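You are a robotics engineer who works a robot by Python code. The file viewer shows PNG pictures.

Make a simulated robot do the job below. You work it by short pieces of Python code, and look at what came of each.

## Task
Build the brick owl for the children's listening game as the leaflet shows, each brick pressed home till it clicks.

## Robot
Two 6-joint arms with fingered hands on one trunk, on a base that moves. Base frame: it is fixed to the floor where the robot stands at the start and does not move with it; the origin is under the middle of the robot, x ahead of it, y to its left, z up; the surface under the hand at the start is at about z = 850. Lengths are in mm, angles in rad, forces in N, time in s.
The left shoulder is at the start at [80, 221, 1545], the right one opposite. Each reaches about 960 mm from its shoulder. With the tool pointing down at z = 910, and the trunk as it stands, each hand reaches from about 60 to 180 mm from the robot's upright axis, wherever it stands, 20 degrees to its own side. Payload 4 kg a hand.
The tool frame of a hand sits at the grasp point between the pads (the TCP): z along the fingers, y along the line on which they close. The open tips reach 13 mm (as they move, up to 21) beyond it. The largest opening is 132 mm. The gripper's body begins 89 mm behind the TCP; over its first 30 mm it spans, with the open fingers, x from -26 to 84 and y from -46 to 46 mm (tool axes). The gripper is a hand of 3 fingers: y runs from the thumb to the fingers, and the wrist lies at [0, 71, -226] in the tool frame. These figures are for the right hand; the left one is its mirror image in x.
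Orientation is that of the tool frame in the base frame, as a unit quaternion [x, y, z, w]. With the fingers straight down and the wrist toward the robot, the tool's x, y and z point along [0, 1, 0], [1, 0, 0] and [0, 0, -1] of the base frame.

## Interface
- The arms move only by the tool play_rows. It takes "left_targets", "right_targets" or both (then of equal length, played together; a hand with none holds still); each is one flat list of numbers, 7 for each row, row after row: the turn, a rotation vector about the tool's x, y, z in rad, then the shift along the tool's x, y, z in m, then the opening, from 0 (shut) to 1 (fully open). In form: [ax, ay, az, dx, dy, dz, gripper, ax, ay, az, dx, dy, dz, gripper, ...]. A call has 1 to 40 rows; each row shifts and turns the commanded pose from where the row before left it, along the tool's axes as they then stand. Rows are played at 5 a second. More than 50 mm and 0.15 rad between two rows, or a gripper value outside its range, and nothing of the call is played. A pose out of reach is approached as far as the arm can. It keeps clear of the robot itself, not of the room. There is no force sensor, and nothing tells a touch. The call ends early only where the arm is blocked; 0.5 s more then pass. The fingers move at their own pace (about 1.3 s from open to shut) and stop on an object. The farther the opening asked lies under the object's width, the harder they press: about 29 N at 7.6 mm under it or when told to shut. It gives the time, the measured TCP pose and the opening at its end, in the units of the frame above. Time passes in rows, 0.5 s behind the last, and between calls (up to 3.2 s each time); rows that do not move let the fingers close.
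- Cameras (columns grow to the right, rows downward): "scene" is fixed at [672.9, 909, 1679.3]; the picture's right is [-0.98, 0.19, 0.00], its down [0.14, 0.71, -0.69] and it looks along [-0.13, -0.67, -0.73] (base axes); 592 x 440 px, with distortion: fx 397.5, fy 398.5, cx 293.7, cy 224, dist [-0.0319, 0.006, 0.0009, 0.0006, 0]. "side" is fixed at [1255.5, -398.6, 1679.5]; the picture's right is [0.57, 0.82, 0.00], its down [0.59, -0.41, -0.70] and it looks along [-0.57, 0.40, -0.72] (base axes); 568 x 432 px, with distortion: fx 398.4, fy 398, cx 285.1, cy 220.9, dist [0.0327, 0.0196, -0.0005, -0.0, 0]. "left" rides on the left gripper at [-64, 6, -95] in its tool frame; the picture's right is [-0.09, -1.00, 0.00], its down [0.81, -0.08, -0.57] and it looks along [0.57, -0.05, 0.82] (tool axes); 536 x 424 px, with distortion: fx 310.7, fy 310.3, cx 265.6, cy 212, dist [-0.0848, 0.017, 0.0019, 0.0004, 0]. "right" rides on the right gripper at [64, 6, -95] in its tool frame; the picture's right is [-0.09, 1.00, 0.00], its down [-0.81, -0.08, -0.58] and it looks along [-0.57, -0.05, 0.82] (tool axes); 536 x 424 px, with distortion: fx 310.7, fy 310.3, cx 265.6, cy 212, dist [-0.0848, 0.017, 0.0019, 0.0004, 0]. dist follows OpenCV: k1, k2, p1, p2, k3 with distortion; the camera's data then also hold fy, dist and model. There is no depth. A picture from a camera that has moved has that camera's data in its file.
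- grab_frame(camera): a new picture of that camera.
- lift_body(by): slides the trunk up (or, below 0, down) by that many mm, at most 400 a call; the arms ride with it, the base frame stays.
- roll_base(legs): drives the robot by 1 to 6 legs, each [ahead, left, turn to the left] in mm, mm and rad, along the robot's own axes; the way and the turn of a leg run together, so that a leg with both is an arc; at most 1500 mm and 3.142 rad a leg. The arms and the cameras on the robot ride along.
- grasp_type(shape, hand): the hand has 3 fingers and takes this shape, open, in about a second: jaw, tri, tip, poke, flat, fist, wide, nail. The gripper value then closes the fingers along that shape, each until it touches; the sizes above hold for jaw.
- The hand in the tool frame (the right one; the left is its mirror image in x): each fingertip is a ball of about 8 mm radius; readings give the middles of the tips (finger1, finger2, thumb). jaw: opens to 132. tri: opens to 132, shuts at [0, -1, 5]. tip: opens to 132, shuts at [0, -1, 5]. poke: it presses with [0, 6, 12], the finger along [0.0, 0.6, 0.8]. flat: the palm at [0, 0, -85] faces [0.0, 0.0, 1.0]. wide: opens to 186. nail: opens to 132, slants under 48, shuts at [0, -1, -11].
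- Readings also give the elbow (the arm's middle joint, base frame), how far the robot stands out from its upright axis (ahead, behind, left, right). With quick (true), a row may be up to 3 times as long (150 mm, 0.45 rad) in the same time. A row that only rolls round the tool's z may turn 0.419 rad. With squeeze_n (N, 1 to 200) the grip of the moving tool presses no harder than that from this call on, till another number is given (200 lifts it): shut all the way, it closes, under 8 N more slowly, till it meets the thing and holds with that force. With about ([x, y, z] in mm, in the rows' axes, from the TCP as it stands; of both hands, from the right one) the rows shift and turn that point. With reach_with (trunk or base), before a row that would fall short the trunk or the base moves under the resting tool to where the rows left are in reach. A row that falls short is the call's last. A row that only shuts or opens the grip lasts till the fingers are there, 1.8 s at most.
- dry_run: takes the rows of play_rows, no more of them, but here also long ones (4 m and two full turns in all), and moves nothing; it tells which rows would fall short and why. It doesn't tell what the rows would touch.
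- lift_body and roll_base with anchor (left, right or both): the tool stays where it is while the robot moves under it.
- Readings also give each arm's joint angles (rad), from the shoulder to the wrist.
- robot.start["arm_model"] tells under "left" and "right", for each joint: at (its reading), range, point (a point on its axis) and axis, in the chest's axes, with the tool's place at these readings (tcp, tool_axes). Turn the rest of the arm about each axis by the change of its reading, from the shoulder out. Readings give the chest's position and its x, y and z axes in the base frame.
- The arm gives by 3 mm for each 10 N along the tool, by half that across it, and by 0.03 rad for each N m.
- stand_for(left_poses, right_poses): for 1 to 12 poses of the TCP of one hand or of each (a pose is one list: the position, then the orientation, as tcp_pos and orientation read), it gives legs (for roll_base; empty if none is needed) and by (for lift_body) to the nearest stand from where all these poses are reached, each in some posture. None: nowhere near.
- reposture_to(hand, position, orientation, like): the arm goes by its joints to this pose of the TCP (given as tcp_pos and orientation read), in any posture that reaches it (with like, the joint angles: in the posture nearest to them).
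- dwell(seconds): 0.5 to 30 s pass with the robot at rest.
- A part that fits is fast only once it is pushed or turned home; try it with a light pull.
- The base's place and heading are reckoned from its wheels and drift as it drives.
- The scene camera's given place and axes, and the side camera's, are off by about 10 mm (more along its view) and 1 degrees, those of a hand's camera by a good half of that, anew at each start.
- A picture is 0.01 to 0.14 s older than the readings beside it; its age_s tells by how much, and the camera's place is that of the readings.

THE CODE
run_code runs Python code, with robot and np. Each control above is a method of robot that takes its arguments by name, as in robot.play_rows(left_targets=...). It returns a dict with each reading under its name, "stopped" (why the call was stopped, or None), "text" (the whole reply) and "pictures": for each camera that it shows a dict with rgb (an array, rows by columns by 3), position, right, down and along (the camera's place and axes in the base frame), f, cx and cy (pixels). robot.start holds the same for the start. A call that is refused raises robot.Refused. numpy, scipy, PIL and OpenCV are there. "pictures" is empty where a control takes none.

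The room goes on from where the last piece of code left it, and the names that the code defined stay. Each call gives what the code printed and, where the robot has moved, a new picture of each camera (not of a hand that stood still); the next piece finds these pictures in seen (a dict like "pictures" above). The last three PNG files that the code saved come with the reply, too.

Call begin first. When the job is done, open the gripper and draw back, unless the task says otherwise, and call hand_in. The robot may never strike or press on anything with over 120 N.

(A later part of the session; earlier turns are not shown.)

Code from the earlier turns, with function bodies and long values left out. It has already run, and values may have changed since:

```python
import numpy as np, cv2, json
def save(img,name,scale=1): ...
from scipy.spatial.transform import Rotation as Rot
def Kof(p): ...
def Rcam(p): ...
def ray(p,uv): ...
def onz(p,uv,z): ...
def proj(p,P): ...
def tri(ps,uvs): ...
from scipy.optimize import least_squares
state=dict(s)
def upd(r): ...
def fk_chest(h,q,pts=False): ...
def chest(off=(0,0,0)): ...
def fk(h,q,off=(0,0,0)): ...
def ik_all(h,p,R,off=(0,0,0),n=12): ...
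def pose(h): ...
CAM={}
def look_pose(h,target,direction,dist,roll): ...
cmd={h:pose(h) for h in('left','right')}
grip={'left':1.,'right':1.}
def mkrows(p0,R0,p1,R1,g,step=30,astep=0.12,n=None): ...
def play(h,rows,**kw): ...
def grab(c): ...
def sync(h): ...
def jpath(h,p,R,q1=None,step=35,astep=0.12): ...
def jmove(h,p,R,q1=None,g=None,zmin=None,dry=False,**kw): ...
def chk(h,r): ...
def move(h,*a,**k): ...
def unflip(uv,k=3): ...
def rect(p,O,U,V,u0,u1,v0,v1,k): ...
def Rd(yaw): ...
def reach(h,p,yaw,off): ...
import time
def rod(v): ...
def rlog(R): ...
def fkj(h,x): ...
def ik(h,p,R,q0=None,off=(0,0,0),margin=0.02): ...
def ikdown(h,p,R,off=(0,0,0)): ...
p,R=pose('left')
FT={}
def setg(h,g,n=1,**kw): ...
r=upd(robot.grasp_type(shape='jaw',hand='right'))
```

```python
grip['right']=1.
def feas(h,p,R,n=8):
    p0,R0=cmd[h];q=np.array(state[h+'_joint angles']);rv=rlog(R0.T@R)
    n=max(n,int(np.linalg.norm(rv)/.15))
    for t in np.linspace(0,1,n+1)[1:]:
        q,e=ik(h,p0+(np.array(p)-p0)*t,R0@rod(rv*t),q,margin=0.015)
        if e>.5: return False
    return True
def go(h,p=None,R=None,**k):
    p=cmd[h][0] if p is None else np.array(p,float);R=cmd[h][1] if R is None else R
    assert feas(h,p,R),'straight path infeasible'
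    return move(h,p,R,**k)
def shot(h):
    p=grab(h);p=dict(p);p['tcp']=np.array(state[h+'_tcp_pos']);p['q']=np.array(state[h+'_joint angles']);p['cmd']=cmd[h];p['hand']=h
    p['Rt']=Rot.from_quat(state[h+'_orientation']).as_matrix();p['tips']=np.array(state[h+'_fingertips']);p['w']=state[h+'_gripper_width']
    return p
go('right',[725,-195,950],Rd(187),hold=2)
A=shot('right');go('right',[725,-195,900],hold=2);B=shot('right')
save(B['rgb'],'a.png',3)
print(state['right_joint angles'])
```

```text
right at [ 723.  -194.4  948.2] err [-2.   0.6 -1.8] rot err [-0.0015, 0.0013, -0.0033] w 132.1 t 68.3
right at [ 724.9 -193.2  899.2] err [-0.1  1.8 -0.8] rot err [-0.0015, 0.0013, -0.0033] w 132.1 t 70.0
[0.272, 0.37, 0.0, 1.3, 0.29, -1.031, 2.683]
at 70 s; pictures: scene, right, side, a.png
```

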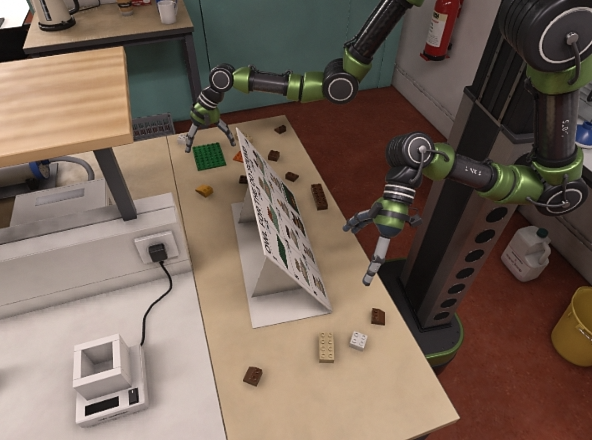

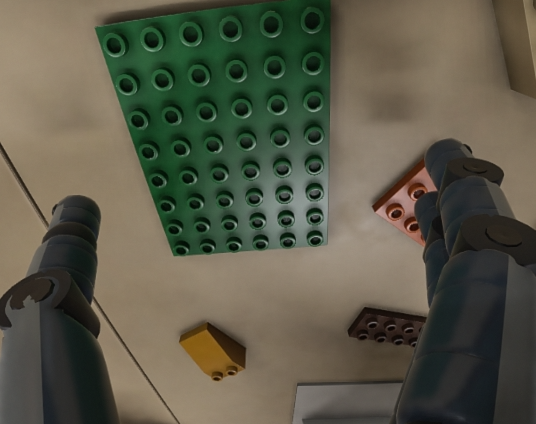

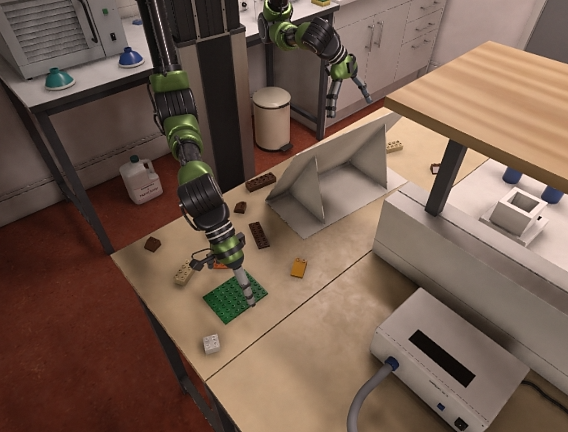

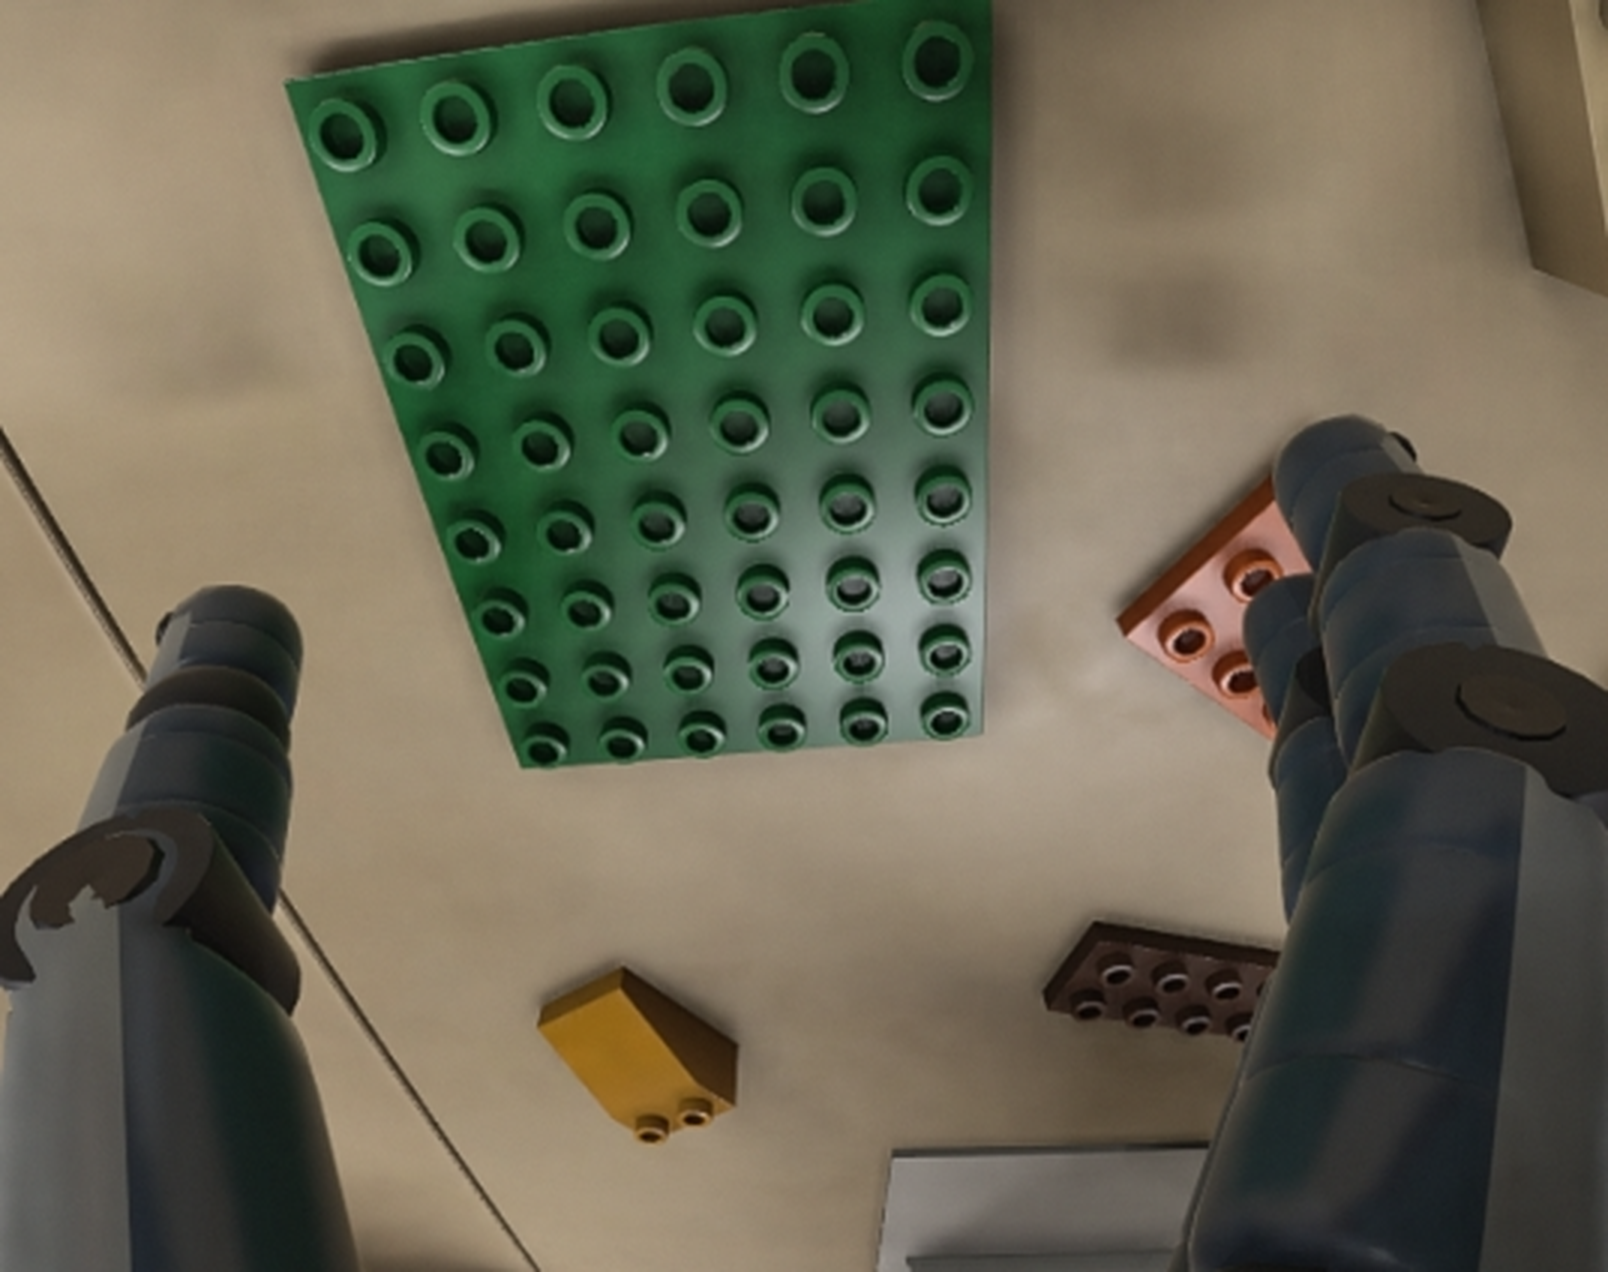

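```python
CP=[A,B]
specs=[((725,-210,900),187,(0,0,0)),((740,-220,930),187,(0,0,0)),((705,-225,930),187,(0,0,0)),((725,-215,980),187,(0,0,0)),
((725,-210,925),187,(0.25,0,0)),((725,-200,925),187,(-0.3,0,0)),((725,-210,925),187,(0,0.25,0)),((715,-210,925),187,(0,-0.25,0)),
((715,-210,925),215,(0,0,0)),((710,-205,930),240,(0,0,0)),((700,-195,950),262,(0,-0.15,0)),((725,-210,925),170,(0,0,0)),((725,-210,900),187,(0,0,0))]
for p,y,t in specs:
    R=rod(t)@Rd(y)
    if not feas('right',p,R): print('skip',p,y,t);continue
    go('right',p,R,hold=3);CP.append(shot('right'))
n=len(CP);ims=[c['rgb'] for c in CP]+[np.zeros_like(A['rgb'])]*(-n%4)
save(np.vstack([np.hstack(ims[i:i+4]) for i in range(0,n,4)]),'a.png',0.7)
```

```text
right at [ 726.6 -208.2  900.1] err [1.6 1.8 0.1] rot err [0.0013, 0.0015, -0.0033] w 132.1 t 70.9
right at [ 739.9 -219.1  930.6] err [-0.1  0.9  0.6] rot err [-0.0015, 0.0013, -0.0033] w 132.1 t 72.0
right at [ 704.8 -225.3  931.4] err [-0.2 -0.3  1.4] rot err [-0.0015, 0.0013, -0.0033] w 132.1 t 73.1
right at [ 727.  -213.2  981. ] err [2.  1.8 1. ] rot err [-0.0015, 0.0013, -0.0033] w 132.1 t 74.4
right at [ 725.7 -208.   924.9] err [ 0.7  2.  -0.1] rot err [-0.0044, 0.002, 0.0021] w 132.1 t 75.6
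right at [ 726.2 -198.3  925. ] err [1.2 1.7 0. ] rot err [0.0024, 0.006, -0.0] w 132.1 t 77.3
right at [ 723.8 -209.4  924.7] err [-1.2  0.6 -0.3] rot err [0.0005, -0.0013, 0.0005] w 132.1 t 78.8
right at [ 715.1 -210.   924.9] err [ 0.1  0.  -0.1] rot err [-0.0008, 0.0043, 0.0018] w 132.1 t 80.7
right at [ 713.6 -210.2  925.6] err [-1.4 -0.2  0.6] rot err [0.0045, 0.0044, 0.0013] w 132.1 t 82.4
right at [ 710.2 -204.1  929.1] err [ 0.2  0.9 -0.9] rot err [-0.0014, 0.0025, 0.0036] w 132.1 t 83.9
right at [ 701.7 -193.6  949.3] err [ 1.7  1.4 -0.7] rot err [-0.0004, 0.0035, 0.0031] w 132.1 t 85.4
skip (725, -210, 925) 170 (0, 0, 0)
right at [ 725.1 -209.4  900.3] err [0.1 0.6 0.3] rot err [-0.0017, 0.0041, -0.0005] w 132.1 t 88.3
at 88 s; pictures: scene, right, side, a.png
```

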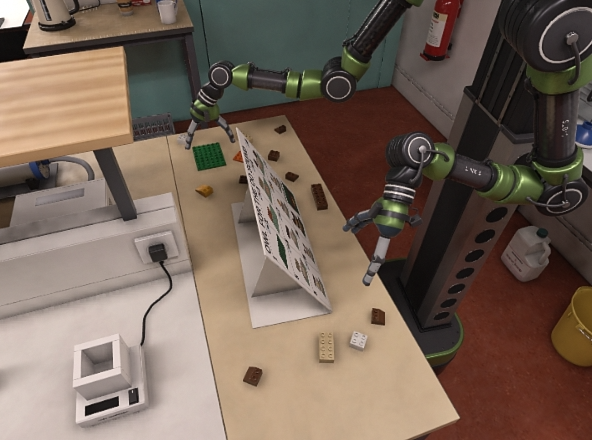

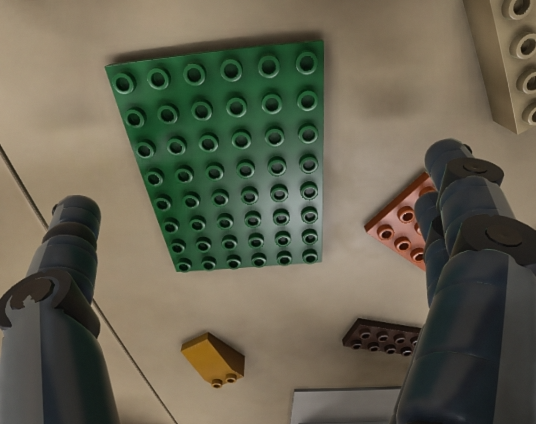

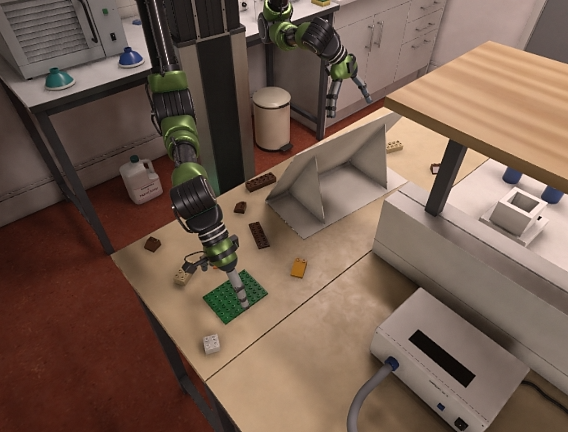

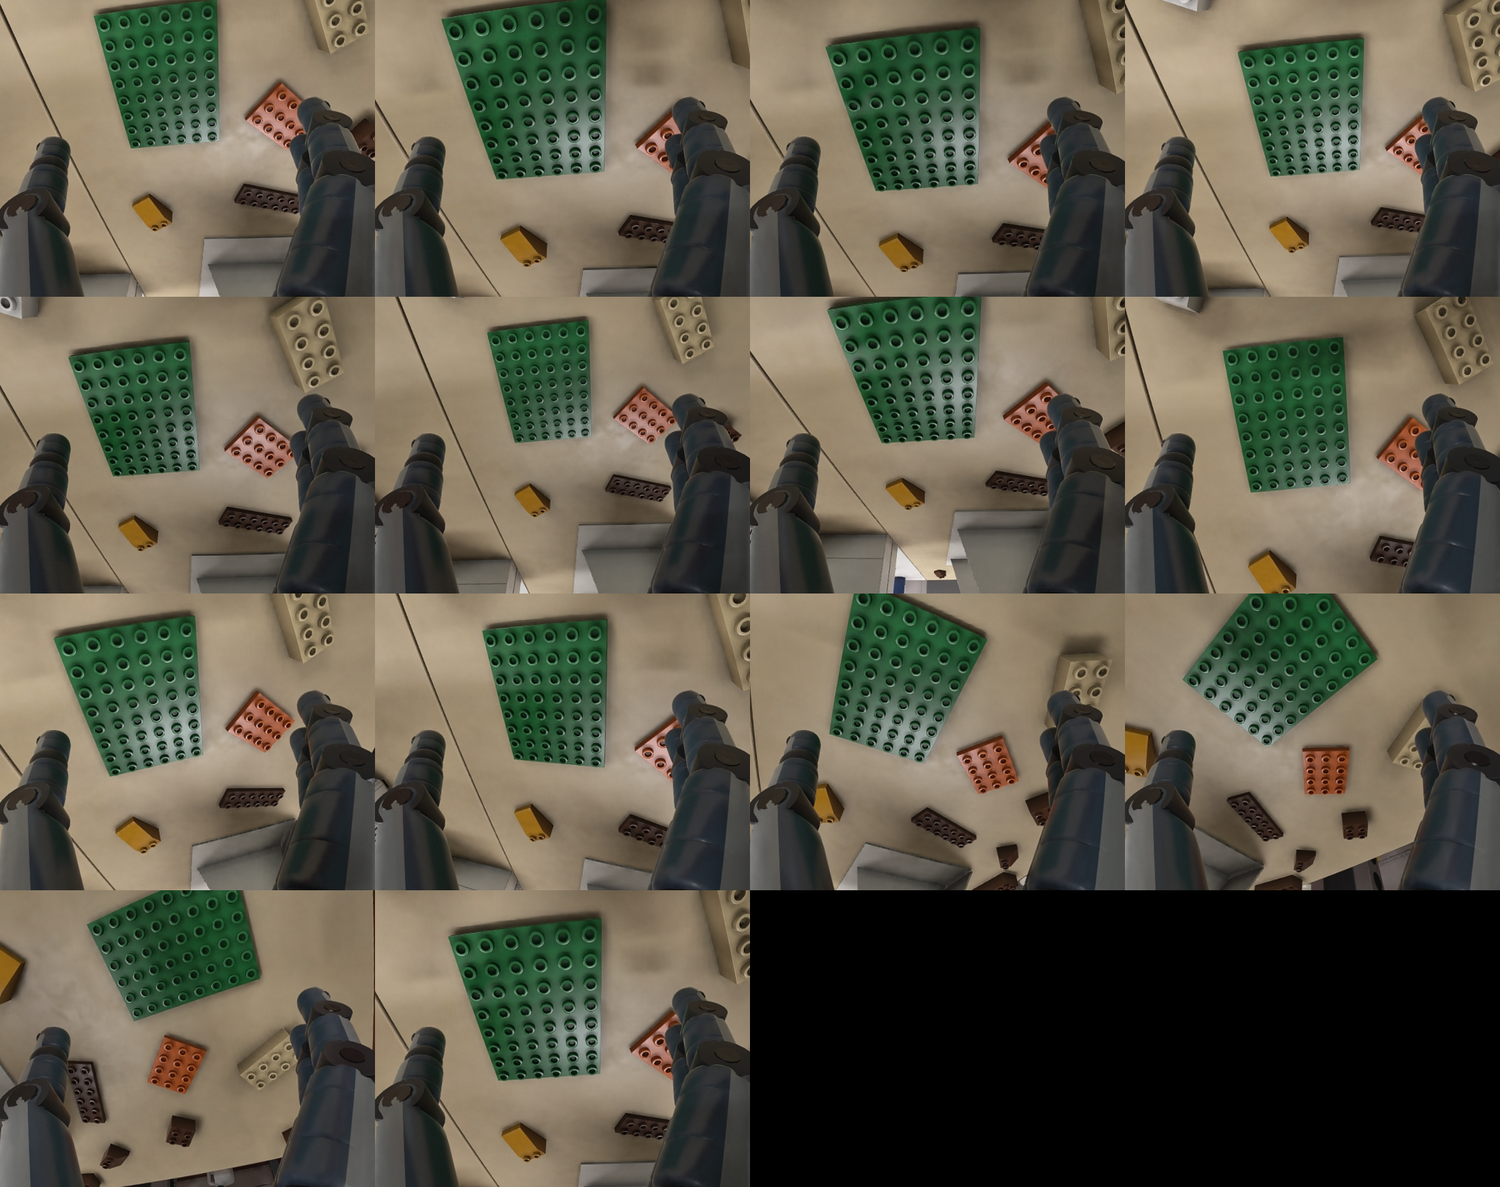

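```python
def k2px(uv,k=3): return (np.array(uv,float)+.5)/k-.5
# plate frame: X along 8 studs, Y along 6 studs, Z up
uv=k2px([(343,135),(937,60),(543,748),(944,717),(740,425),(618,340)])
Pw=onz(B,uv,860);print(Pw,np.linalg.norm(Pw[0]-Pw[1])/5,np.linalg.norm(Pw[0]-Pw[2])/7)
obj=np.array([(-56,-40,0),(-56,40,0),(56,-40,0),(56,40,0),(-8,8,0),(-24,-8,0)],float)
ok,rv,tv=cv2.solvePnP(obj,uv,Kof(B),np.array(B['dist']),flags=cv2.SOLVEPNP_IPPE)
Rco=rod(rv);print(Rcam(B)@tv.ravel()+B['position'],Rcam(B)@Rco)
pp=dict(B);pp['position']=-Rco.T@tv.ravel();pp['right'],pp['down'],pp['along']=Rco[0],Rco[1],Rco[2]
im=rect(pp,np.zeros(3),np.array([1.,0,0]),np.array([0,1.,0]),-70,10,-55,55,14)
save(im,'a.png')
```

```text
[[ 787.16 -243.32  860.  ]
 [ 709.62 -253.06  860.  ]
 [ 773.6  -135.69  860.  ]
 [ 696.71 -145.55  860.  ]
 [ 734.69 -202.85  860.  ]
 [ 752.42 -215.74  860.  ]] 15.62870371335509 15.497099406608088
[ 742.02 -192.25  856.09] [[-0.12 -0.99 -0.01]
 [ 0.99 -0.12  0.01]
 [-0.01 -0.01  1.  ]]
at 88 s; pictures: a.png
```

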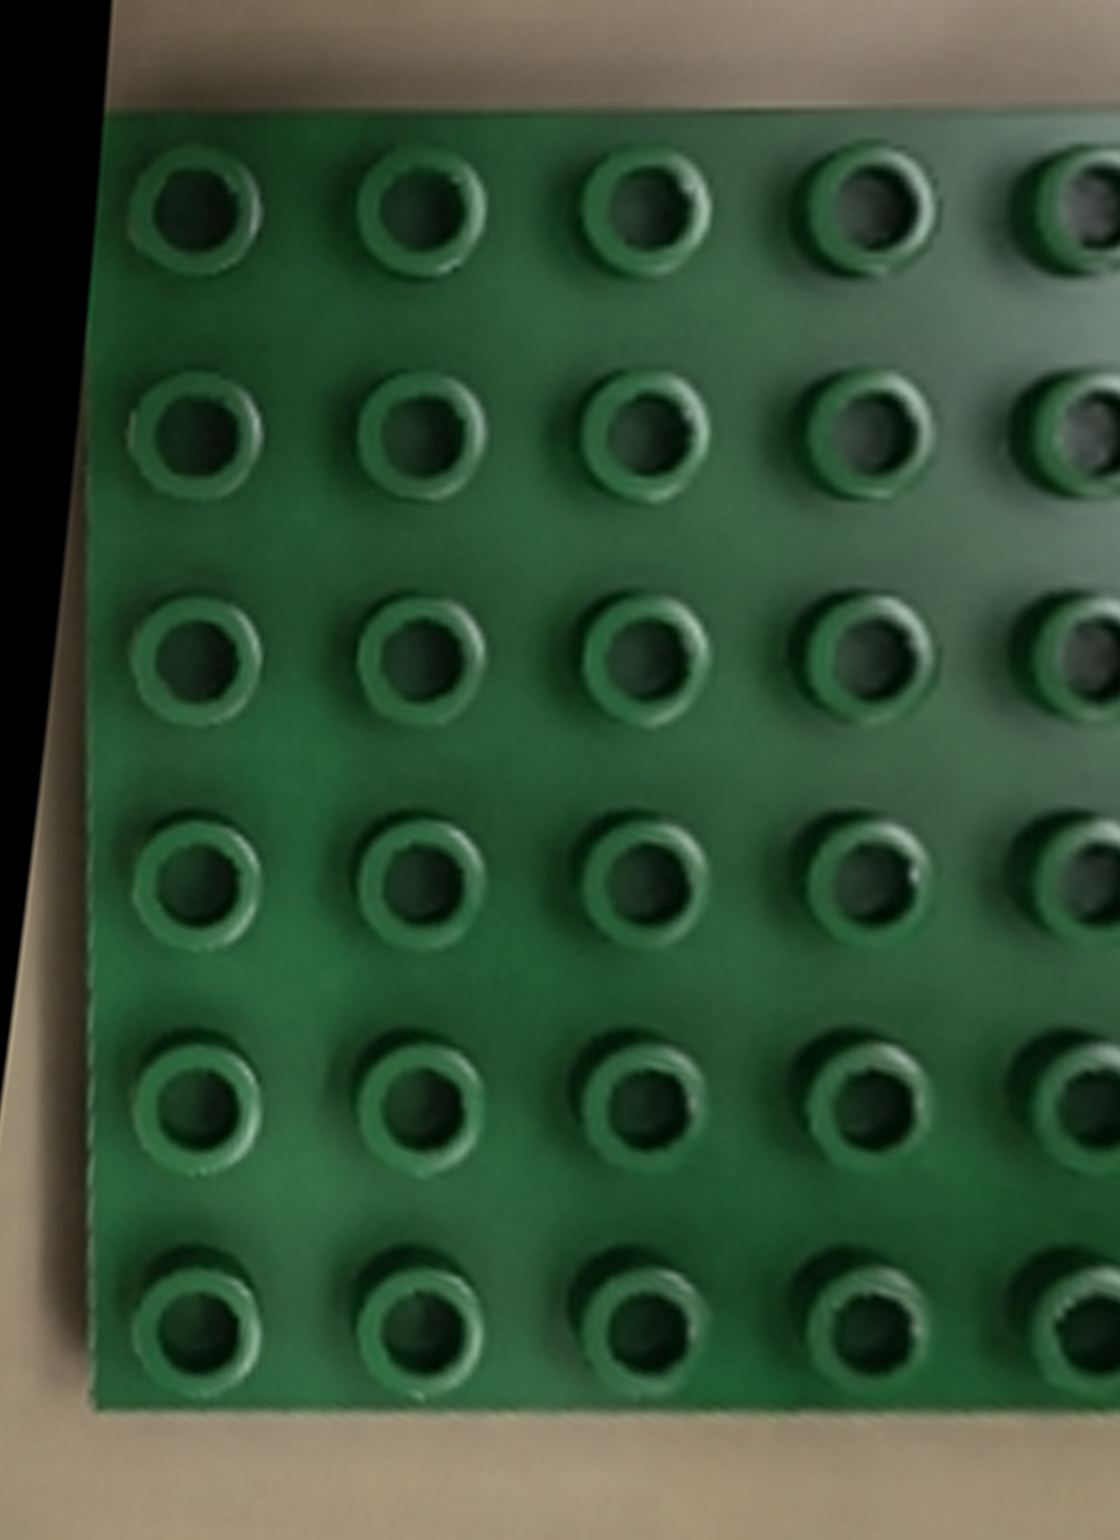

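```python
from scipy.spatial import ConvexHull
from scipy.ndimage import map_coordinates,gaussian_filter
SH=4.5;RO=4.65;RI=3.0;BH=19.2;PH=6.4;GAP=0.1
class Part:
    # origin: middle of the bottom face; X = long axis (slopes: falls toward +X)
    def __init__(s,nx,ny,h,slope=False,lip=3.4,sh=None):
        a,b=nx*8-GAP,ny*8-GAP;s.nx,s.ny,s.h,s.slope=nx,ny,h,slope;s.sh=SH if sh is None else sh
        prof=[(-a,0),(a,0),(a,lip),(-nx*8+16,h),(-a,h)] if slope else [(-a,0),(a,0),(a,h),(-a,h)]
        n=len(prof);V=np.array([(x,y,z) for y in(-b,b) for x,z in prof],float);s.V=V
        s.E=[(i,(i+1)%n) for i in range(n)]+[(n+i,n+(i+1)%n) for i in range(n)]+[(i,n+i) for i in range(n)]
        s.eq=np.unique(np.round(ConvexHull(V).equations,5),axis=0)
        s.studs=np.array([((i-(nx-1)/2)*16,(j-(ny-1)/2)*16) for i in range(1 if slope else nx) for j in range(ny)])
        P=[];T=[];K=[]
        for i,j in s.E:
            L=np.linalg.norm(V[j]-V[i]);m=max(2,int(L/1.5))
            for t in np.linspace(.8/L,1-.8/L,m):
                P.append(V[i]+(V[j]-V[i])*t);T.append((V[j]-V[i])/L);K.append(3 if V[i,2]==0 and V[j,2]==0 else 0)
        for cx,cy in s.studs:
            for r,m,k in((RO,16,1),(RI,12,2)):
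                for t in np.arange(m)*2*np.pi/m+.1:
                    P.append((cx+r*np.cos(t),cy+r*np.sin(t),h+s.sh));T.append((-np.sin(t),np.cos(t),0));K.append(k)
        s.P,s.T,s.K=np.array(P),np.array(T),np.array(K)
    def hits(s,P,c):
        # does the segment from P to the camera c (part frame) pass through the part?
        D=c-P;L=np.linalg.norm(D,axis=1);D=D/L[:,None]
        num=-(P@s.eq[:,:3].T+s.eq[:,3]+0.05);den=D@s.eq[:,:3].T
        with np.errstate(divide='ignore',invalid='ignore'): t=num/den
        tin=np.max(np.where(den<0,t,-1e9),1);tout=np.min(np.where(den>0,t,1e9),1)
        hit=(np.maximum(tin,0)<tout)
        dz=np.where(np.abs(D[:,2])<1e-6,1e-6,D[:,2]);t0=(s.h-P[:,2])/dz;t1=(s.h+s.sh-.05-P[:,2])/dz
        ta=np.maximum(np.minimum(t0,t1),0);tb=np.maximum(t0,t1);ok=tb>ta
        if ok.any():
            Q=P[ok,None,:2]-s.studs[None];d=D[ok,:2];dd=(d*d).sum(1)+1e-9
            tt=np.clip(-(Q*d[:,None]).sum(2)/dd[:,None],ta[ok,None],tb[ok,None])
            hit[ok]|=(np.linalg.norm(Q+tt[...,None]*d[:,None],axis=2)<RO+.3).any(1)
        return hit
def TT(R,t):
    T=np.eye(4);T[:3,:3]=R;T[:3,3]=t;return T
inv=np.linalg.inv
def ap(T,P): return np.asarray(P,float)@T[:3,:3].T+T[:3,3]
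def Tyaw(x,y,z,yaw): return TT(rod([0,0,np.radians(yaw)]),[x,y,z])
def yawof(T): return np.degrees(np.arctan2(T[1,0],T[0,0]))
def pj(p,Pc):
    x=Pc[:,0]/Pc[:,2];y=Pc[:,1]/Pc[:,2];r2=x*x+y*y;k1,k2,p1,p2,k3=p['dist'];f=1+r2*(k1+r2*(k2+k3*r2))
    return np.c_[p['f']*(x*f+2*p1*x*y+p2*(r2+2*x*x))+p['cx'],p['fy']*(y*f+p1*(r2+2*y*y)+2*p2*x*y)+p['cy']]
def fimg(p):
    if 'F' not in p:
        p['F']=gaussian_filter(np.sqrt(p['rgb'].astype(np.float32)+4)*16,(.5,.5,0))
    return p['F']
def visible(p,items,i,others=(),mask=None,kinds=(0,1,2,3)):
    part,T=items[i];Pc=ap(T,part.P);vis=np.isin(part.K,kinds)&(Pc[:,2]>20)
    uv=pj(p,Pc);H,W=p['rgb'].shape[:2]
    vis&=(uv[:,0]>3)&(uv[:,0]<W-4)&(uv[:,1]>3)&(uv[:,1]<H-4)&(np.hypot(Pc[:,0],Pc[:,1])<1.6*Pc[:,2])
    for o,To in list(items)+list(others):
        Ti=inv(To);idx=np.where(vis)[0]
        if len(idx): vis[idx[o.hits(ap(Ti,Pc[idx]),Ti[:3,3])]]=False
    if mask is not None:
        idx=np.where(vis)[0];vis[idx[mask[np.round(uv[idx,1]).astype(int),np.round(uv[idx,0]).astype(int)]>0]]=False
    return np.where(vis)[0]
def measure(p,Pc,Tc,rng):
    uv=pj(p,Pc);t=pj(p,Pc+.05*Tc)-uv;t/=np.linalg.norm(t,axis=1)[:,None]+1e-9;nrm=np.c_[-t[:,1],t[:,0]]
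    o=np.arange(-rng-.5,rng+.51,.25);F=fimg(p);prof=0
    for sft in(-.6,.6):
        S=uv[:,None]+o[None,:,None]*nrm[:,None]+sft*t[:,None]
        prof=prof+np.stack([map_coordinates(F[...,c],[S[...,1],S[...,0]],order=1,mode='nearest') for c in range(3)],-1)/2
    g=np.linalg.norm(prof[:,4:]-prof[:,:-4],axis=2);oo=o[2:-2]
    pk=np.zeros_like(g,bool);pk[:,1:-1]=(g[:,1:-1]>=g[:,:-2])&(g[:,1:-1]>g[:,2:])
    sc_=np.where(pk,g*np.exp(-.5*(oo/(.8*rng))**2),0);j=np.clip(sc_.argmax(1),1,len(oo)-2);I=np.arange(len(j))
    a,b,c=g[I,j-1],g[I,j],g[I,j+1];d=oo[j]+.25*np.clip(.5*(a-c)/(a-2*b+c-1e-9),-1,1)
    w=np.where(sc_.max(1)>0,np.clip((b-3)/15,0,1),0)
    return uv+nrm*d[:,None],nrm,w
def fitgen(views,x0,rngs=(6,4,3,2,1.5,1.5),prior=None,kinds=(0,1,2,3),kw={0:1.5,1:1,2:1,3:.7}):
    # views: list of (picture, f(x)->[(part,T_cam_part)], occluders, mask)
    x=np.array(x0,float)
    for rng in rngs:
        obs=[]
        for p,fn,others,mask in views:
            items=fn(x);ob=[]
            for i,(part,T) in enumerate(items):
                idx=visible(p,items,i,others,mask,kinds)
                if len(idx)==0: ob.append(None);continue
                m,nr,w=measure(p,ap(T,part.P[idx]),part.T[idx]@T[:3,:3].T,rng)
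                ob.append((part.P[idx],m,nr,w*np.array([kw[k] for k in part.K[idx]])))
            obs.append(ob)
        def res(x):
            out=[]
            for (p,fn,_,_),ob in zip(views,obs):
                for (part,T),o in zip(fn(x),ob):
                    if o is not None: out.append(((pj(p,ap(T,o[0]))-o[1])*o[2]).sum(1))
            return np.concatenate(out)
        w0=np.concatenate([o[3] for ob in obs for o in ob if o is not None])
        for it in range(4):
            r=res(x);c=max(.4,rng/4);w=w0/(1+(r/c)**2)
            J=np.stack([(res(x+1e-3*e)-r)/1e-3 for e in np.eye(len(x))],1)
            Hh=J.T@(J*w[:,None])+1e-3*np.eye(len(x));gr=J.T@(w*r)
            if prior is not None:
                Hh+=np.diag(prior[1]);gr+=np.array(prior[1])*(x-prior[0])
            x=x-np.linalg.solve(Hh,gr)
    r=res(x)
    return x,dict(n=len(r),inl=round(float((w0*(np.abs(r)<.6)).sum()/w0.sum()),2),med=round(float(np.median(np.abs(r[w0>0]))),2),w=round(float(w0.mean()),2))
def dT(x): return TT(rod(np.radians(x[3:6])),x[:3])
def fit6(p,group,T0,others=(),mask=None,prior=None,**k):
    x,info=fitgen([(p,lambda x:[(a,T0@dT(x)@b) for a,b in group],others,mask)],np.zeros(6),prior=None if prior is None else (np.zeros(6),prior),**k)
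    return T0@dT(x),info
def overlay(p,items,k=4,box=None,mask=None,gamma=.7,pad=25):
    pts=[]
    for i,(part,T) in enumerate(items):
        idx=visible(p,items,i,(),mask);pts.append(pj(p,ap(T,part.P[idx])))
    al=np.vstack(pts);H,W=p['rgb'].shape[:2]
    if box is None: box=(max(0,int(al[:,0].min()-pad)),max(0,int(al[:,1].min()-pad)),min(W,int(al[:,0].max()+pad)),min(H,int(al[:,1].max()+pad)))
    im=(255*(p['rgb'][box[1]:box[3],box[0]:box[2]]/255.)**gamma).astype(np.uint8)
    im=cv2.resize(im,None,fx=k,fy=k,interpolation=cv2.INTER_CUBIC)
    cols=[(255,0,0),(0,255,255),(255,255,0),(255,0,255)]
    for i,uv in enumerate(pts):
        for u,v in (uv-box[:2]+.5)*k-.5: cv2.circle(im,(int(round(u*16)),int(round(v*16))),16,cols[i%4],-1,cv2.LINE_AA,4)
    return im
GREEN=Part(8,6,PH);I4=np.eye(4)
def Tcam_read(p): return TT(Rcam(p),p['position'])
Tg=Tyaw(742,-192.3,856-SH-PH,97)
t=time.time()
T,info=fit6(B,[(GREEN,I4)],inv(Tcam_read(B))@Tg,kinds=(0,1,2));print(Tcam_read(B)@T,info,time.time()-t)
save(overlay(B,[(GREEN,T)],k=5),'a.png')
```

```text
[[  -0.12   -0.99    0.    742.04]
 [   0.99   -0.12    0.   -192.21]
 [  -0.      0.      1.    846.05]
 [   0.      0.      0.      1.  ]] {'n': 1598, 'inl': 0.88, 'med': 0.21, 'w': 1.03} 0.3875412940979004
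at 88 s; pictures: a.png
```

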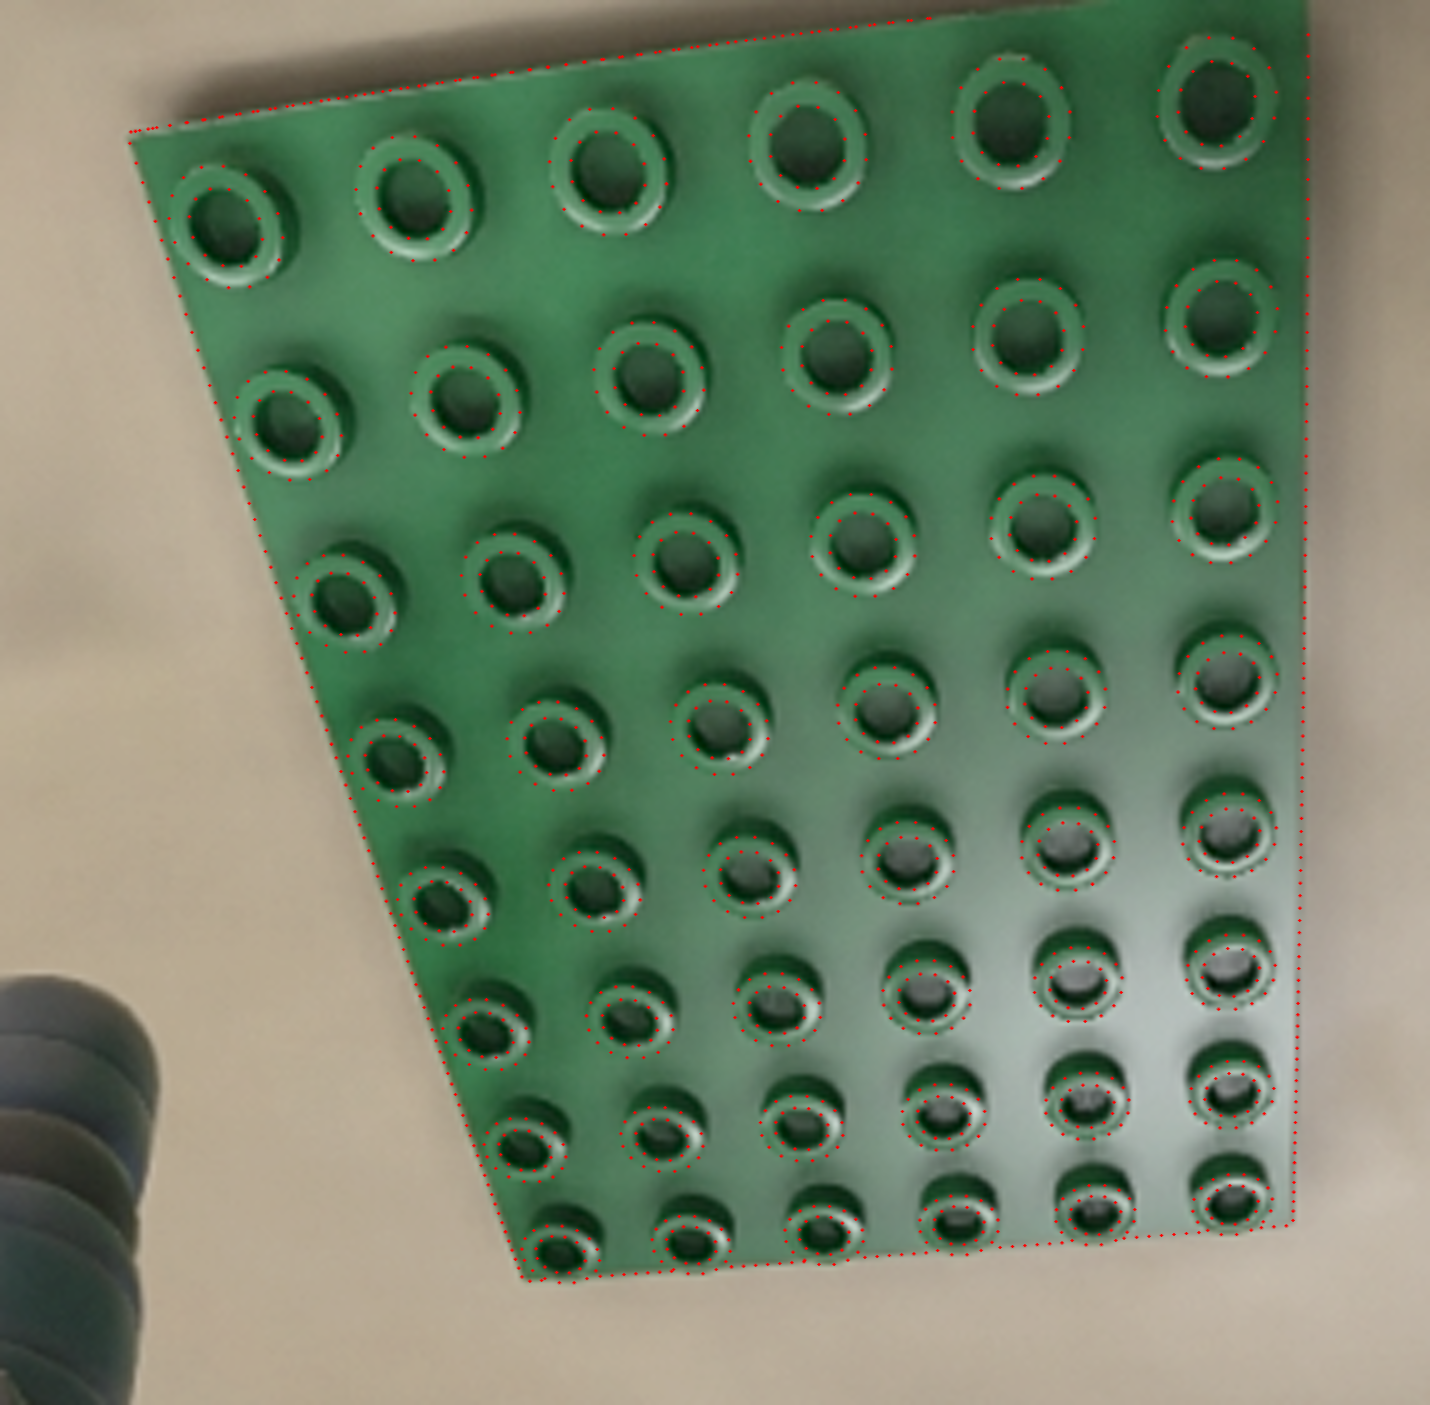

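```python
Tg=Tcam_read(B)@T
for c in CP:
    best=None
    T0=inv(Tcam_read(c))@Tg
    T1,info=fit6(c,[(GREEN,I4)],T0,kinds=(0,1,2),rngs=(8,6,4,3,2,1.5,1.5))
    c['Tg']=T1;W=Tcam_read(c)@T1;print(W[:3,3],np.degrees(rlog(W[:3,:3]@Tg[:3,:3].T)),info)
X0={h:TT(CAM[h][1],CAM[h][0]) for h in CAM}
def Ttool_read(c): 
    Tc=Tcam_read(c);R=Tc[:3,:3]@X0[c['hand']][:3,:3].T;return TT(R,c['tcp'])
def Ttool_cmd(c): return TT(c['cmd'][1],c['cmd'][0])
for nm,fn in(('read',Ttool_read),('cmd',Ttool_cmd)):
  for fs in (0,1):
    def res(x):
        X=X0['right']@dT(x[:6]);G=Tg@dT(x[6:12]);out=[]
        for c in CP:
            Tm=c['Tg'].copy();Tm[:3,3]*=1+fs*x[12]/100
            E=inv(G)@fn(c)@X@Tm;out.append(np.r_[E[:3,3],3*np.degrees(rlog(E[:3,:3]))])
        return np.r_[np.concatenate(out),x[:3]/8,x[3:6]/1]
    r=least_squares(res,np.zeros(13));print(nm,r.x,(X0['right']@dT(r.x[:6]))[:3,3],(Tg@dT(r.x[6:12]))[:3].ravel());
    if fs==0: print(r.fun[:-6].reshape(-1,6))
    print('rms',r.fun[:-6].reshape(-1,6).std(0))
```

```text
[ 742.6  -191.26  845.15] [-0.38 -0.25 -0.03] {'n': 1621, 'inl': 0.87, 'med': 0.22, 'w': 1.02}
[ 742.04 -192.21  846.05] [0. 0. 0.] {'n': 1598, 'inl': 0.88, 'med': 0.21, 'w': 1.03}
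[ 741.84 -191.35  845.68] [-0.02 -0.05 -0.04] {'n': 1618, 'inl': 0.87, 'med': 0.23, 'w': 1.02}
[ 740.96 -191.9   845.74] [-0.01 -0.04 -0.03] {'n': 1624, 'inl': 0.89, 'med': 0.25, 'w': 1.02}
[ 742.   -191.71  846.1 ] [ 0.01 -0.14 -0.11] {'n': 1627, 'inl': 0.91, 'med': 0.23, 'w': 1.01}
[ 742.35 -191.88  844.7 ] [-2.33 -0.51 -0.08] {'n': 1637, 'inl': 0.74, 'med': 0.34, 'w': 1.03}
[ 742.64 -191.09  845.21] [-0.09 -0.1  -0.14] {'n': 1579, 'inl': 0.86, 'med': 0.25, 'w': 1.0}
[ 740.64 -193.62  845.14] [-0.11  0.12  0.09] {'n': 1640, 'inl': 0.92, 'med': 0.2, 'w': 1.02}
[ 740.23 -191.36  843.89] [ 0.17 -0.06 -0.05] {'n': 1624, 'inl': 0.88, 'med': 0.23, 'w': 1.03}
[ 743.7  -190.81  847.4 ] [-0.18 -0.13 -0.12] {'n': 1630, 'inl': 0.89, 'med': 0.23, 'w': 1.02}
[ 740.74 -189.43  844.93] [-1.77 -0.75 -0.11] {'n': 1589, 'inl': 0.67, 'med': 0.4, 'w': 0.99}
[ 743.72 -191.47  847.53] [-0.1   5.43  0.35] {'n': 1426, 'inl': 0.54, 'med': 0.57, 'w': 0.32}
[ 742.34 -189.8   847.41] [-4.33  5.09 -0.58] {'n': 1410, 'inl': 0.58, 'med': 0.55, 'w': 0.35}
[ 740.82 -192.24  845.81] [-0.06 -0.01 -0.  ] {'n': 1618, 'inl': 0.86, 'med': 0.22, 'w': 1.01}
read [-2.21 15.41  0.87  3.59  0.15  1.11  1.75 -0.58  2.84  1.13  3.9  -0.91  0.  ] [  51.15    2.55 -103.13] [  -0.11   -0.99    0.01  742.41    0.99   -0.11    0.07 -190.4    -0.07    0.02    1.    848.89]
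[[-1.21  1.04 -0.27 -0.69  0.02  0.2 ]
 [ 2.13  0.02  0.8  -0.06 -1.22  0.29]
 [ 2.97 -0.49 -0.27 -0.19 -1.15  0.16]
 [ 0.07 -0.01 -1.76 -0.2  -1.16  0.18]
 [-1.07 -1.46 -1.54 -0.47 -1.19 -0.07]
 [-3.66  0.   -1.6  -0.71  5.9   0.04]
 [-1.06  1.22  2.1   0.17 -0.97  0.43]
 [ 0.38 -0.34 -2.29 -0.47 -0.82  0.07]
 [ 0.54  0.81 -1.66 -0.39 -1.41  2.85]
 [-0.67 -0.35  1.49 -0.46 -1.57 -2.67]
 [ 0.85  2.93  0.04 -6.97  4.59 -0.37]
 [-0.89 -1.69  1.87  6.4  -4.54  1.2 ]
 [-0.21 -0.78  4.46  4.15  4.52 -2.6 ]
 [ 1.83 -0.9  -1.36 -0.12 -1.01  0.3 ]]
rms [1.61 1.16 1.87 2.79 2.8  1.31]
read [-2.11 15.23  1.62  3.59  0.15  1.11  1.62 -0.36  3.24  1.13  3.9  -0.91 -0.61] [  50.86    2.63 -102.41] [  -0.11   -0.99    0.01  742.2     0.99   -0.11    0.07 -190.55   -0.07    0.02    1.    849.29]
rms [1.62 1.14 1.86 2.79 2.8  1.31]
cmd [-1.64 13.98  1.6   3.38  0.09  0.81  0.6  -0.23  1.77  0.89  3.81 -0.74  0.  ] [  51.84    3.19 -101.71] [  -0.11   -0.99    0.01  742.2     0.99   -0.11    0.07 -191.58   -0.07    0.02    1.    847.82]
[[-1.08 -1.25  1.5  -0.85 -0.01  0.44]
 [ 1.21 -0.01  1.44 -0.16 -1.05  0.64]
 [ 2.32  1.24 -0.52 -0.33 -1.04  0.57]
 [ 0.22 -0.12 -2.44 -0.21 -1.26  0.53]
 [ 0.35 -1.68 -2.91 -0.28 -0.91  0.43]
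 [-3.95  1.68 -2.69 -0.94  5.76  0.41]
 [-1.52  1.99  2.03  0.32 -1.35  0.41]
 [-0.54  0.74 -2.27 -0.79 -0.82  0.23]
 [ 0.54 -0.02 -1.39  0.   -0.83  2.84]
 [ 0.39 -0.88  1.66 -0.71 -1.87 -2.92]
 [ 1.49  1.24 -0.63 -6.6   5.19 -0.59]
 [-0.93 -1.96  2.72  6.67 -4.92  0.72]
 [-0.78  0.03  5.1   4.44  4.53 -3.55]
 [ 2.27 -1.   -1.61 -0.55 -1.41 -0.14]]
rms [1.6  1.21 2.34 2.82 2.9  1.51]
cmd [-1.37 13.5   3.66  3.39  0.1   0.8   0.25  0.39  2.86  0.89  3.82 -0.73 -1.68] [ 51.04   3.39 -99.75] [  -0.11   -0.99    0.01  741.62    0.99   -0.11    0.07 -192.     -0.07    0.02    1.    848.91]
rms [1.6  1.16 2.34 2.81 2.9  1.51]
at 88 s; pictures: none, as the robot has not moved
```

```python
def gimg(p,sg=.8):
    key='G%.1f'%sg
    if key not in p:
        F=np.sqrt(p['rgb'].astype(np.float32)+4)*16
        gx=gaussian_filter(F,(sg,sg,0),order=(0,1,0));gy=gaussian_filter(F,(sg,sg,0),order=(1,0,0))
        p[key]=np.stack([(gx*gx).sum(2),(gx*gy).sum(2),(gy*gy).sum(2)],-1)
    return p[key]
def coarse(p,group,T0,axes,others=(),mask=None,kinds=(0,1,2,3),sg=.8,top=1,cap=10):
    # axes: dict index(0..5)->values ; translations are vectorised
    import itertools
    G=gimg(p,sg);H,W=G.shape[:2];out=[]
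    tr=np.array(list(itertools.product(*[axes.get(i,[0]) for i in range(3)])),float)
    for rot in itertools.product(*[axes.get(i,[0]) for i in range(3,6)]):
        T=T0@dT(np.r_[0,0,0,rot]);items=[(a,T@b) for a,b in group];Pc=[];Tc=[]
        for i,(part,Ti) in enumerate(items):
            idx=visible(p,items,i,others,mask,kinds);Pc.append(ap(Ti,part.P[idx]));Tc.append(part.T[idx]@Ti[:3,:3].T)
        Pc=np.vstack(Pc);Tc=np.vstack(Tc)
        if len(Pc)>500: sel=np.random.RandomState(0).choice(len(Pc),500,replace=False);Pc,Tc=Pc[sel],Tc[sel]
        t=pj(p,Pc+.05*Tc)-pj(p,Pc);t/=np.linalg.norm(t,axis=1)[:,None]+1e-9;nx,ny=-t[:,1],t[:,0]
        uv=pj(p,(Pc[None]+(tr@T0[:3,:3].T)[:,None]).reshape(-1,3))
        u=np.clip(np.round(uv[:,0]).astype(int),0,W-1);v=np.clip(np.round(uv[:,1]).astype(int),0,H-1)
        g=G[v,u].reshape(len(tr),-1,3)
        a=np.sqrt(np.maximum(g[...,0]*nx*nx+2*g[...,1]*nx*ny+g[...,2]*ny*ny,0));b=np.sqrt(np.maximum(g[...,0]*ny*ny-2*g[...,1]*nx*ny+g[...,2]*nx*nx,0))
        S=np.tanh(np.maximum(a-b,0)/cap).mean(1);j=S.argmax()
        out.append((S[j],np.r_[tr[j],rot]))
    out.sort(key=lambda a:-a[0])
    return T0@dT(out[0][1]),out[0]
ar=lambda a,st:np.arange(-a,a+1e-6,st)
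for c in CP:
    T0,sc0=coarse(c,[(GREEN,I4)],inv(Tcam_read(c))@Tg,{0:ar(5,.5),1:ar(5,.5),2:ar(3,1)})
    T1,info=fit6(c,[(GREEN,I4)],T0,rngs=(3,2,2,1.5,1.5,1.5),kinds=(0,1,2))
    c['Tg']=T1;W=Tcam_read(c)@T1;print(W[:3,3],np.degrees(rlog(W[:3,:3]@Tg[:3,:3].T)),info,sc0)
def calib(CP,h,Tg,show=True):
  o={}
  for nm,fn in(('read',Ttool_read),('cmd',Ttool_cmd)):
    for fs in (1,0):
        def res(x):
            X=X0[h]@dT(x[:6]);G=Tg@dT(x[6:12]);out=[]
            for c in CP:
                Tm=c['Tg'].copy();Tm[:3,3]*=1+fs*x[12]/100
                E=inv(G)@fn(c)@X@Tm;out.append(np.r_[E[:3,3],3*np.degrees(rlog(E[:3,:3]))])
            return np.r_[np.concatenate(out),x[:3]/8,x[3:6]/1]
        r=least_squares(res,np.zeros(13));X=X0[h]@dT(r.x[:6]);G=Tg@dT(r.x[6:12]);print(nm,r.x,X[:3,3],G[:3,3],np.degrees(rlog(G[:3,:3])),G[:3,2]*57.3)
        if fs==0 and show: print(r.fun[:-6].reshape(-1,6))
        print('rms',r.fun[:-6].reshape(-1,6).std(0));o[nm]=(X,G)
  return o
o=calib(CP,'right',Tg)
```

```text
[ 742.53 -191.23  845.41] [-0.1   0.07  0.02] {'n': 1626, 'inl': 0.93, 'med': 0.2, 'w': 1.02} (np.float64(0.8462617762115883), array([ 1. , -0.5,  0. ,  0. ,  0. ,  0. ]))
[ 742.04 -192.21  846.05] [-0.  0.  0.] {'n': 1598, 'inl': 0.89, 'med': 0.21, 'w': 1.03} (np.float64(0.8656127300887414), array([0., 0., 0., 0., 0., 0.]))
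[ 741.84 -191.35  845.68] [-0.02 -0.05 -0.04] {'n': 1618, 'inl': 0.87, 'med': 0.23, 'w': 1.02} (np.float64(0.833560581420531), array([ 1.,  0., -1.,  0.,  0.,  0.]))
[ 740.96 -191.91  845.75] [-0.01 -0.03 -0.03] {'n': 1624, 'inl': 0.89, 'med': 0.25, 'w': 1.02} (np.float64(0.8107205843809963), array([0.5, 1. , 0. , 0. , 0. , 0. ]))
[ 742.   -191.71  846.11] [ 0.01 -0.14 -0.11] {'n': 1627, 'inl': 0.91, 'med': 0.23, 'w': 1.01} (np.float64(0.8323125272144857), array([0.5, 0. , 0. , 0. , 0. , 0. ]))
[ 742.26 -191.38  845.78] [-0.13  0.16 -0.03] {'n': 1648, 'inl': 0.95, 'med': 0.2, 'w': 0.99} (np.float64(0.8130324477666554), array([ 1. , -0.5,  0. ,  0. ,  0. ,  0. ]))
[ 742.64 -191.09  845.21] [-0.09 -0.1  -0.13] {'n': 1579, 'inl': 0.86, 'med': 0.25, 'w': 1.0} (np.float64(0.7997956836189262), array([ 1. , -0.5, -1. ,  0. ,  0. ,  0. ]))
[ 740.64 -193.62  845.14] [-0.11  0.12  0.09] {'n': 1640, 'inl': 0.92, 'med': 0.2, 'w': 1.02} (np.float64(0.8375311561748088), array([-1. ,  1.5, -1. ,  0. ,  0. ,  0. ]))
[ 740.23 -191.36  843.9 ] [ 0.17 -0.05 -0.05] {'n': 1624, 'inl': 0.88, 'med': 0.24, 'w': 1.03} (np.float64(0.8057035121285182), array([ 1. ,  1.5, -2. ,  0. ,  0. ,  0. ]))
[ 743.69 -190.82  847.41] [-0.19 -0.13 -0.12] {'n': 1629, 'inl': 0.89, 'med': 0.23, 'w': 1.02} (np.float64(0.8659179237598447), array([ 1.5, -2. ,  1. ,  0. ,  0. ,  0. ]))
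[ 740.56 -189.02  846.02] [ 0.16 -0.11  0.03] {'n': 1591, 'inl': 0.87, 'med': 0.24, 'w': 1.02} (np.float64(0.8392104915193925), array([3.5, 1. , 0. , 0. , 0. , 0. ]))
[ 736.42 -189.47  847.09] [ 0.12 -0.13 -0.02] {'n': 1496, 'inl': 0.89, 'med': 0.24, 'w': 1.01} (np.float64(0.8030194864165996), array([3.5, 5. , 1. , 0. , 0. , 0. ]))
[ 736.73 -190.07  849.91] [-1.67 -1.17  0.41] {'n': 1476, 'inl': 0.59, 'med': 0.51, 'w': 0.85} (np.float64(0.6399431597634739), array([3., 5., 3., 0., 0., 0.]))
[ 740.82 -192.24  845.81] [-0.06 -0.01 -0.  ] {'n': 1618, 'inl': 0.86, 'med': 0.22, 'w': 1.01} (np.float64(0.8198502013847737), array([ 0.5,  1. , -1. ,  0. ,  0. ,  0. ]))
read [ 5.63  0.38 -5.18 -0.17 -0.76 -0.06 -1.1   3.56  2.96 -0.68 -0.06 -0.38  0.85] [ 66.12  11.85 -99.47] [ 738.65 -193.73  849.01] [-0.5  -0.57 96.71] [-0.67 -0.09 57.3 ]
rms [0.5  0.86 1.25 0.4  1.13 0.54]
read [ 5.71  0.24 -4.11 -0.17 -0.76 -0.06 -1.24  3.83  3.5  -0.68 -0.06 -0.38  0.  ] [ 65.62  11.88 -98.51] [ 738.4  -193.91  849.56] [-0.5  -0.58 96.71] [-0.67 -0.09 57.3 ]
[[ 0.15  0.29 -0.79  0.3   0.12  0.03]
 [ 0.36  0.69 -0.25  0.04 -0.14 -0.04]
 [ 1.22  0.28 -0.37 -0.09 -0.08 -0.17]
 [ 0.12 -0.08 -1.34 -0.04 -0.09 -0.13]
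 [-0.73 -1.53  0.08 -0.37 -0.12 -0.38]
 [ 0.16 -1.63 -0.07  0.55  0.2  -0.14]
 [-0.82  1.   -0.04  0.12  0.12 -0.89]
 [ 0.41 -0.15 -0.35  0.19  0.18  0.86]
 [-0.01  0.59 -0.19 -0.12 -0.34 -0.31]
 [-0.64 -0.43  0.47 -0.31  0.18 -0.21]
 [-0.36  0.99  0.65  0.06 -1.5   0.03]
 [ 0.18  0.94 -0.67  0.66 -1.94 -0.12]
 [-0.1  -0.79  4.16 -1.03  3.39  1.5 ]
 [ 0.06 -0.16 -1.31  0.04  0.03 -0.04]]
rms [0.51 0.83 1.28 0.4  1.13 0.54]
cmd [ 6.27 -1.24 -3.08 -0.37 -0.83 -0.33 -2.45  4.25  2.55 -0.91 -0.14 -0.24 -0.19] [ 66.18  12.5  -96.82] [ 738.13 -195.16  848.6 ] [-0.59 -0.83 96.85] [-0.88 -0.2  57.29]
rms [0.52 1.11 1.59 0.43 1.14 0.5 ]
cmd [ 6.25 -1.21 -3.32 -0.37 -0.83 -0.33 -2.42  4.19  2.43 -0.91 -0.14 -0.24  0.  ] [ 66.3   12.49 -97.03] [ 738.19 -195.12  848.48] [-0.59 -0.83 96.85] [-0.88 -0.2  57.29]
[[ 0.37 -2.05  0.89  0.15  0.08  0.28]
 [-0.52  0.64  0.45 -0.03  0.02  0.32]
 [ 0.56  2.   -0.52 -0.2   0.02  0.25]
 [ 0.22 -0.18 -2.04 -0.03 -0.21  0.22]
 [ 0.57 -1.73 -1.39 -0.14  0.13  0.12]
 [-0.19  0.09 -1.08  0.36  0.06  0.25]
 [-1.27  1.78 -0.05  0.29 -0.26 -0.93]
 [-0.5   0.92 -0.23 -0.14  0.18  1.03]
 [ 0.   -0.25  0.08  0.27  0.26 -0.32]
 [ 0.44 -0.96  0.53 -0.57 -0.14 -0.45]
 [ 0.21 -0.68 -0.1   0.41 -0.9  -0.22]
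 [ 0.21  0.64  0.18  0.88 -2.29 -0.63]
 [-0.62  0.02  4.88 -0.84  3.41  0.53]
 [ 0.5  -0.24 -1.61 -0.42 -0.35 -0.45]]
rms [0.53 1.12 1.59 0.43 1.14 0.5 ]
at 88 s; pictures: none, as the robot has not moved
```

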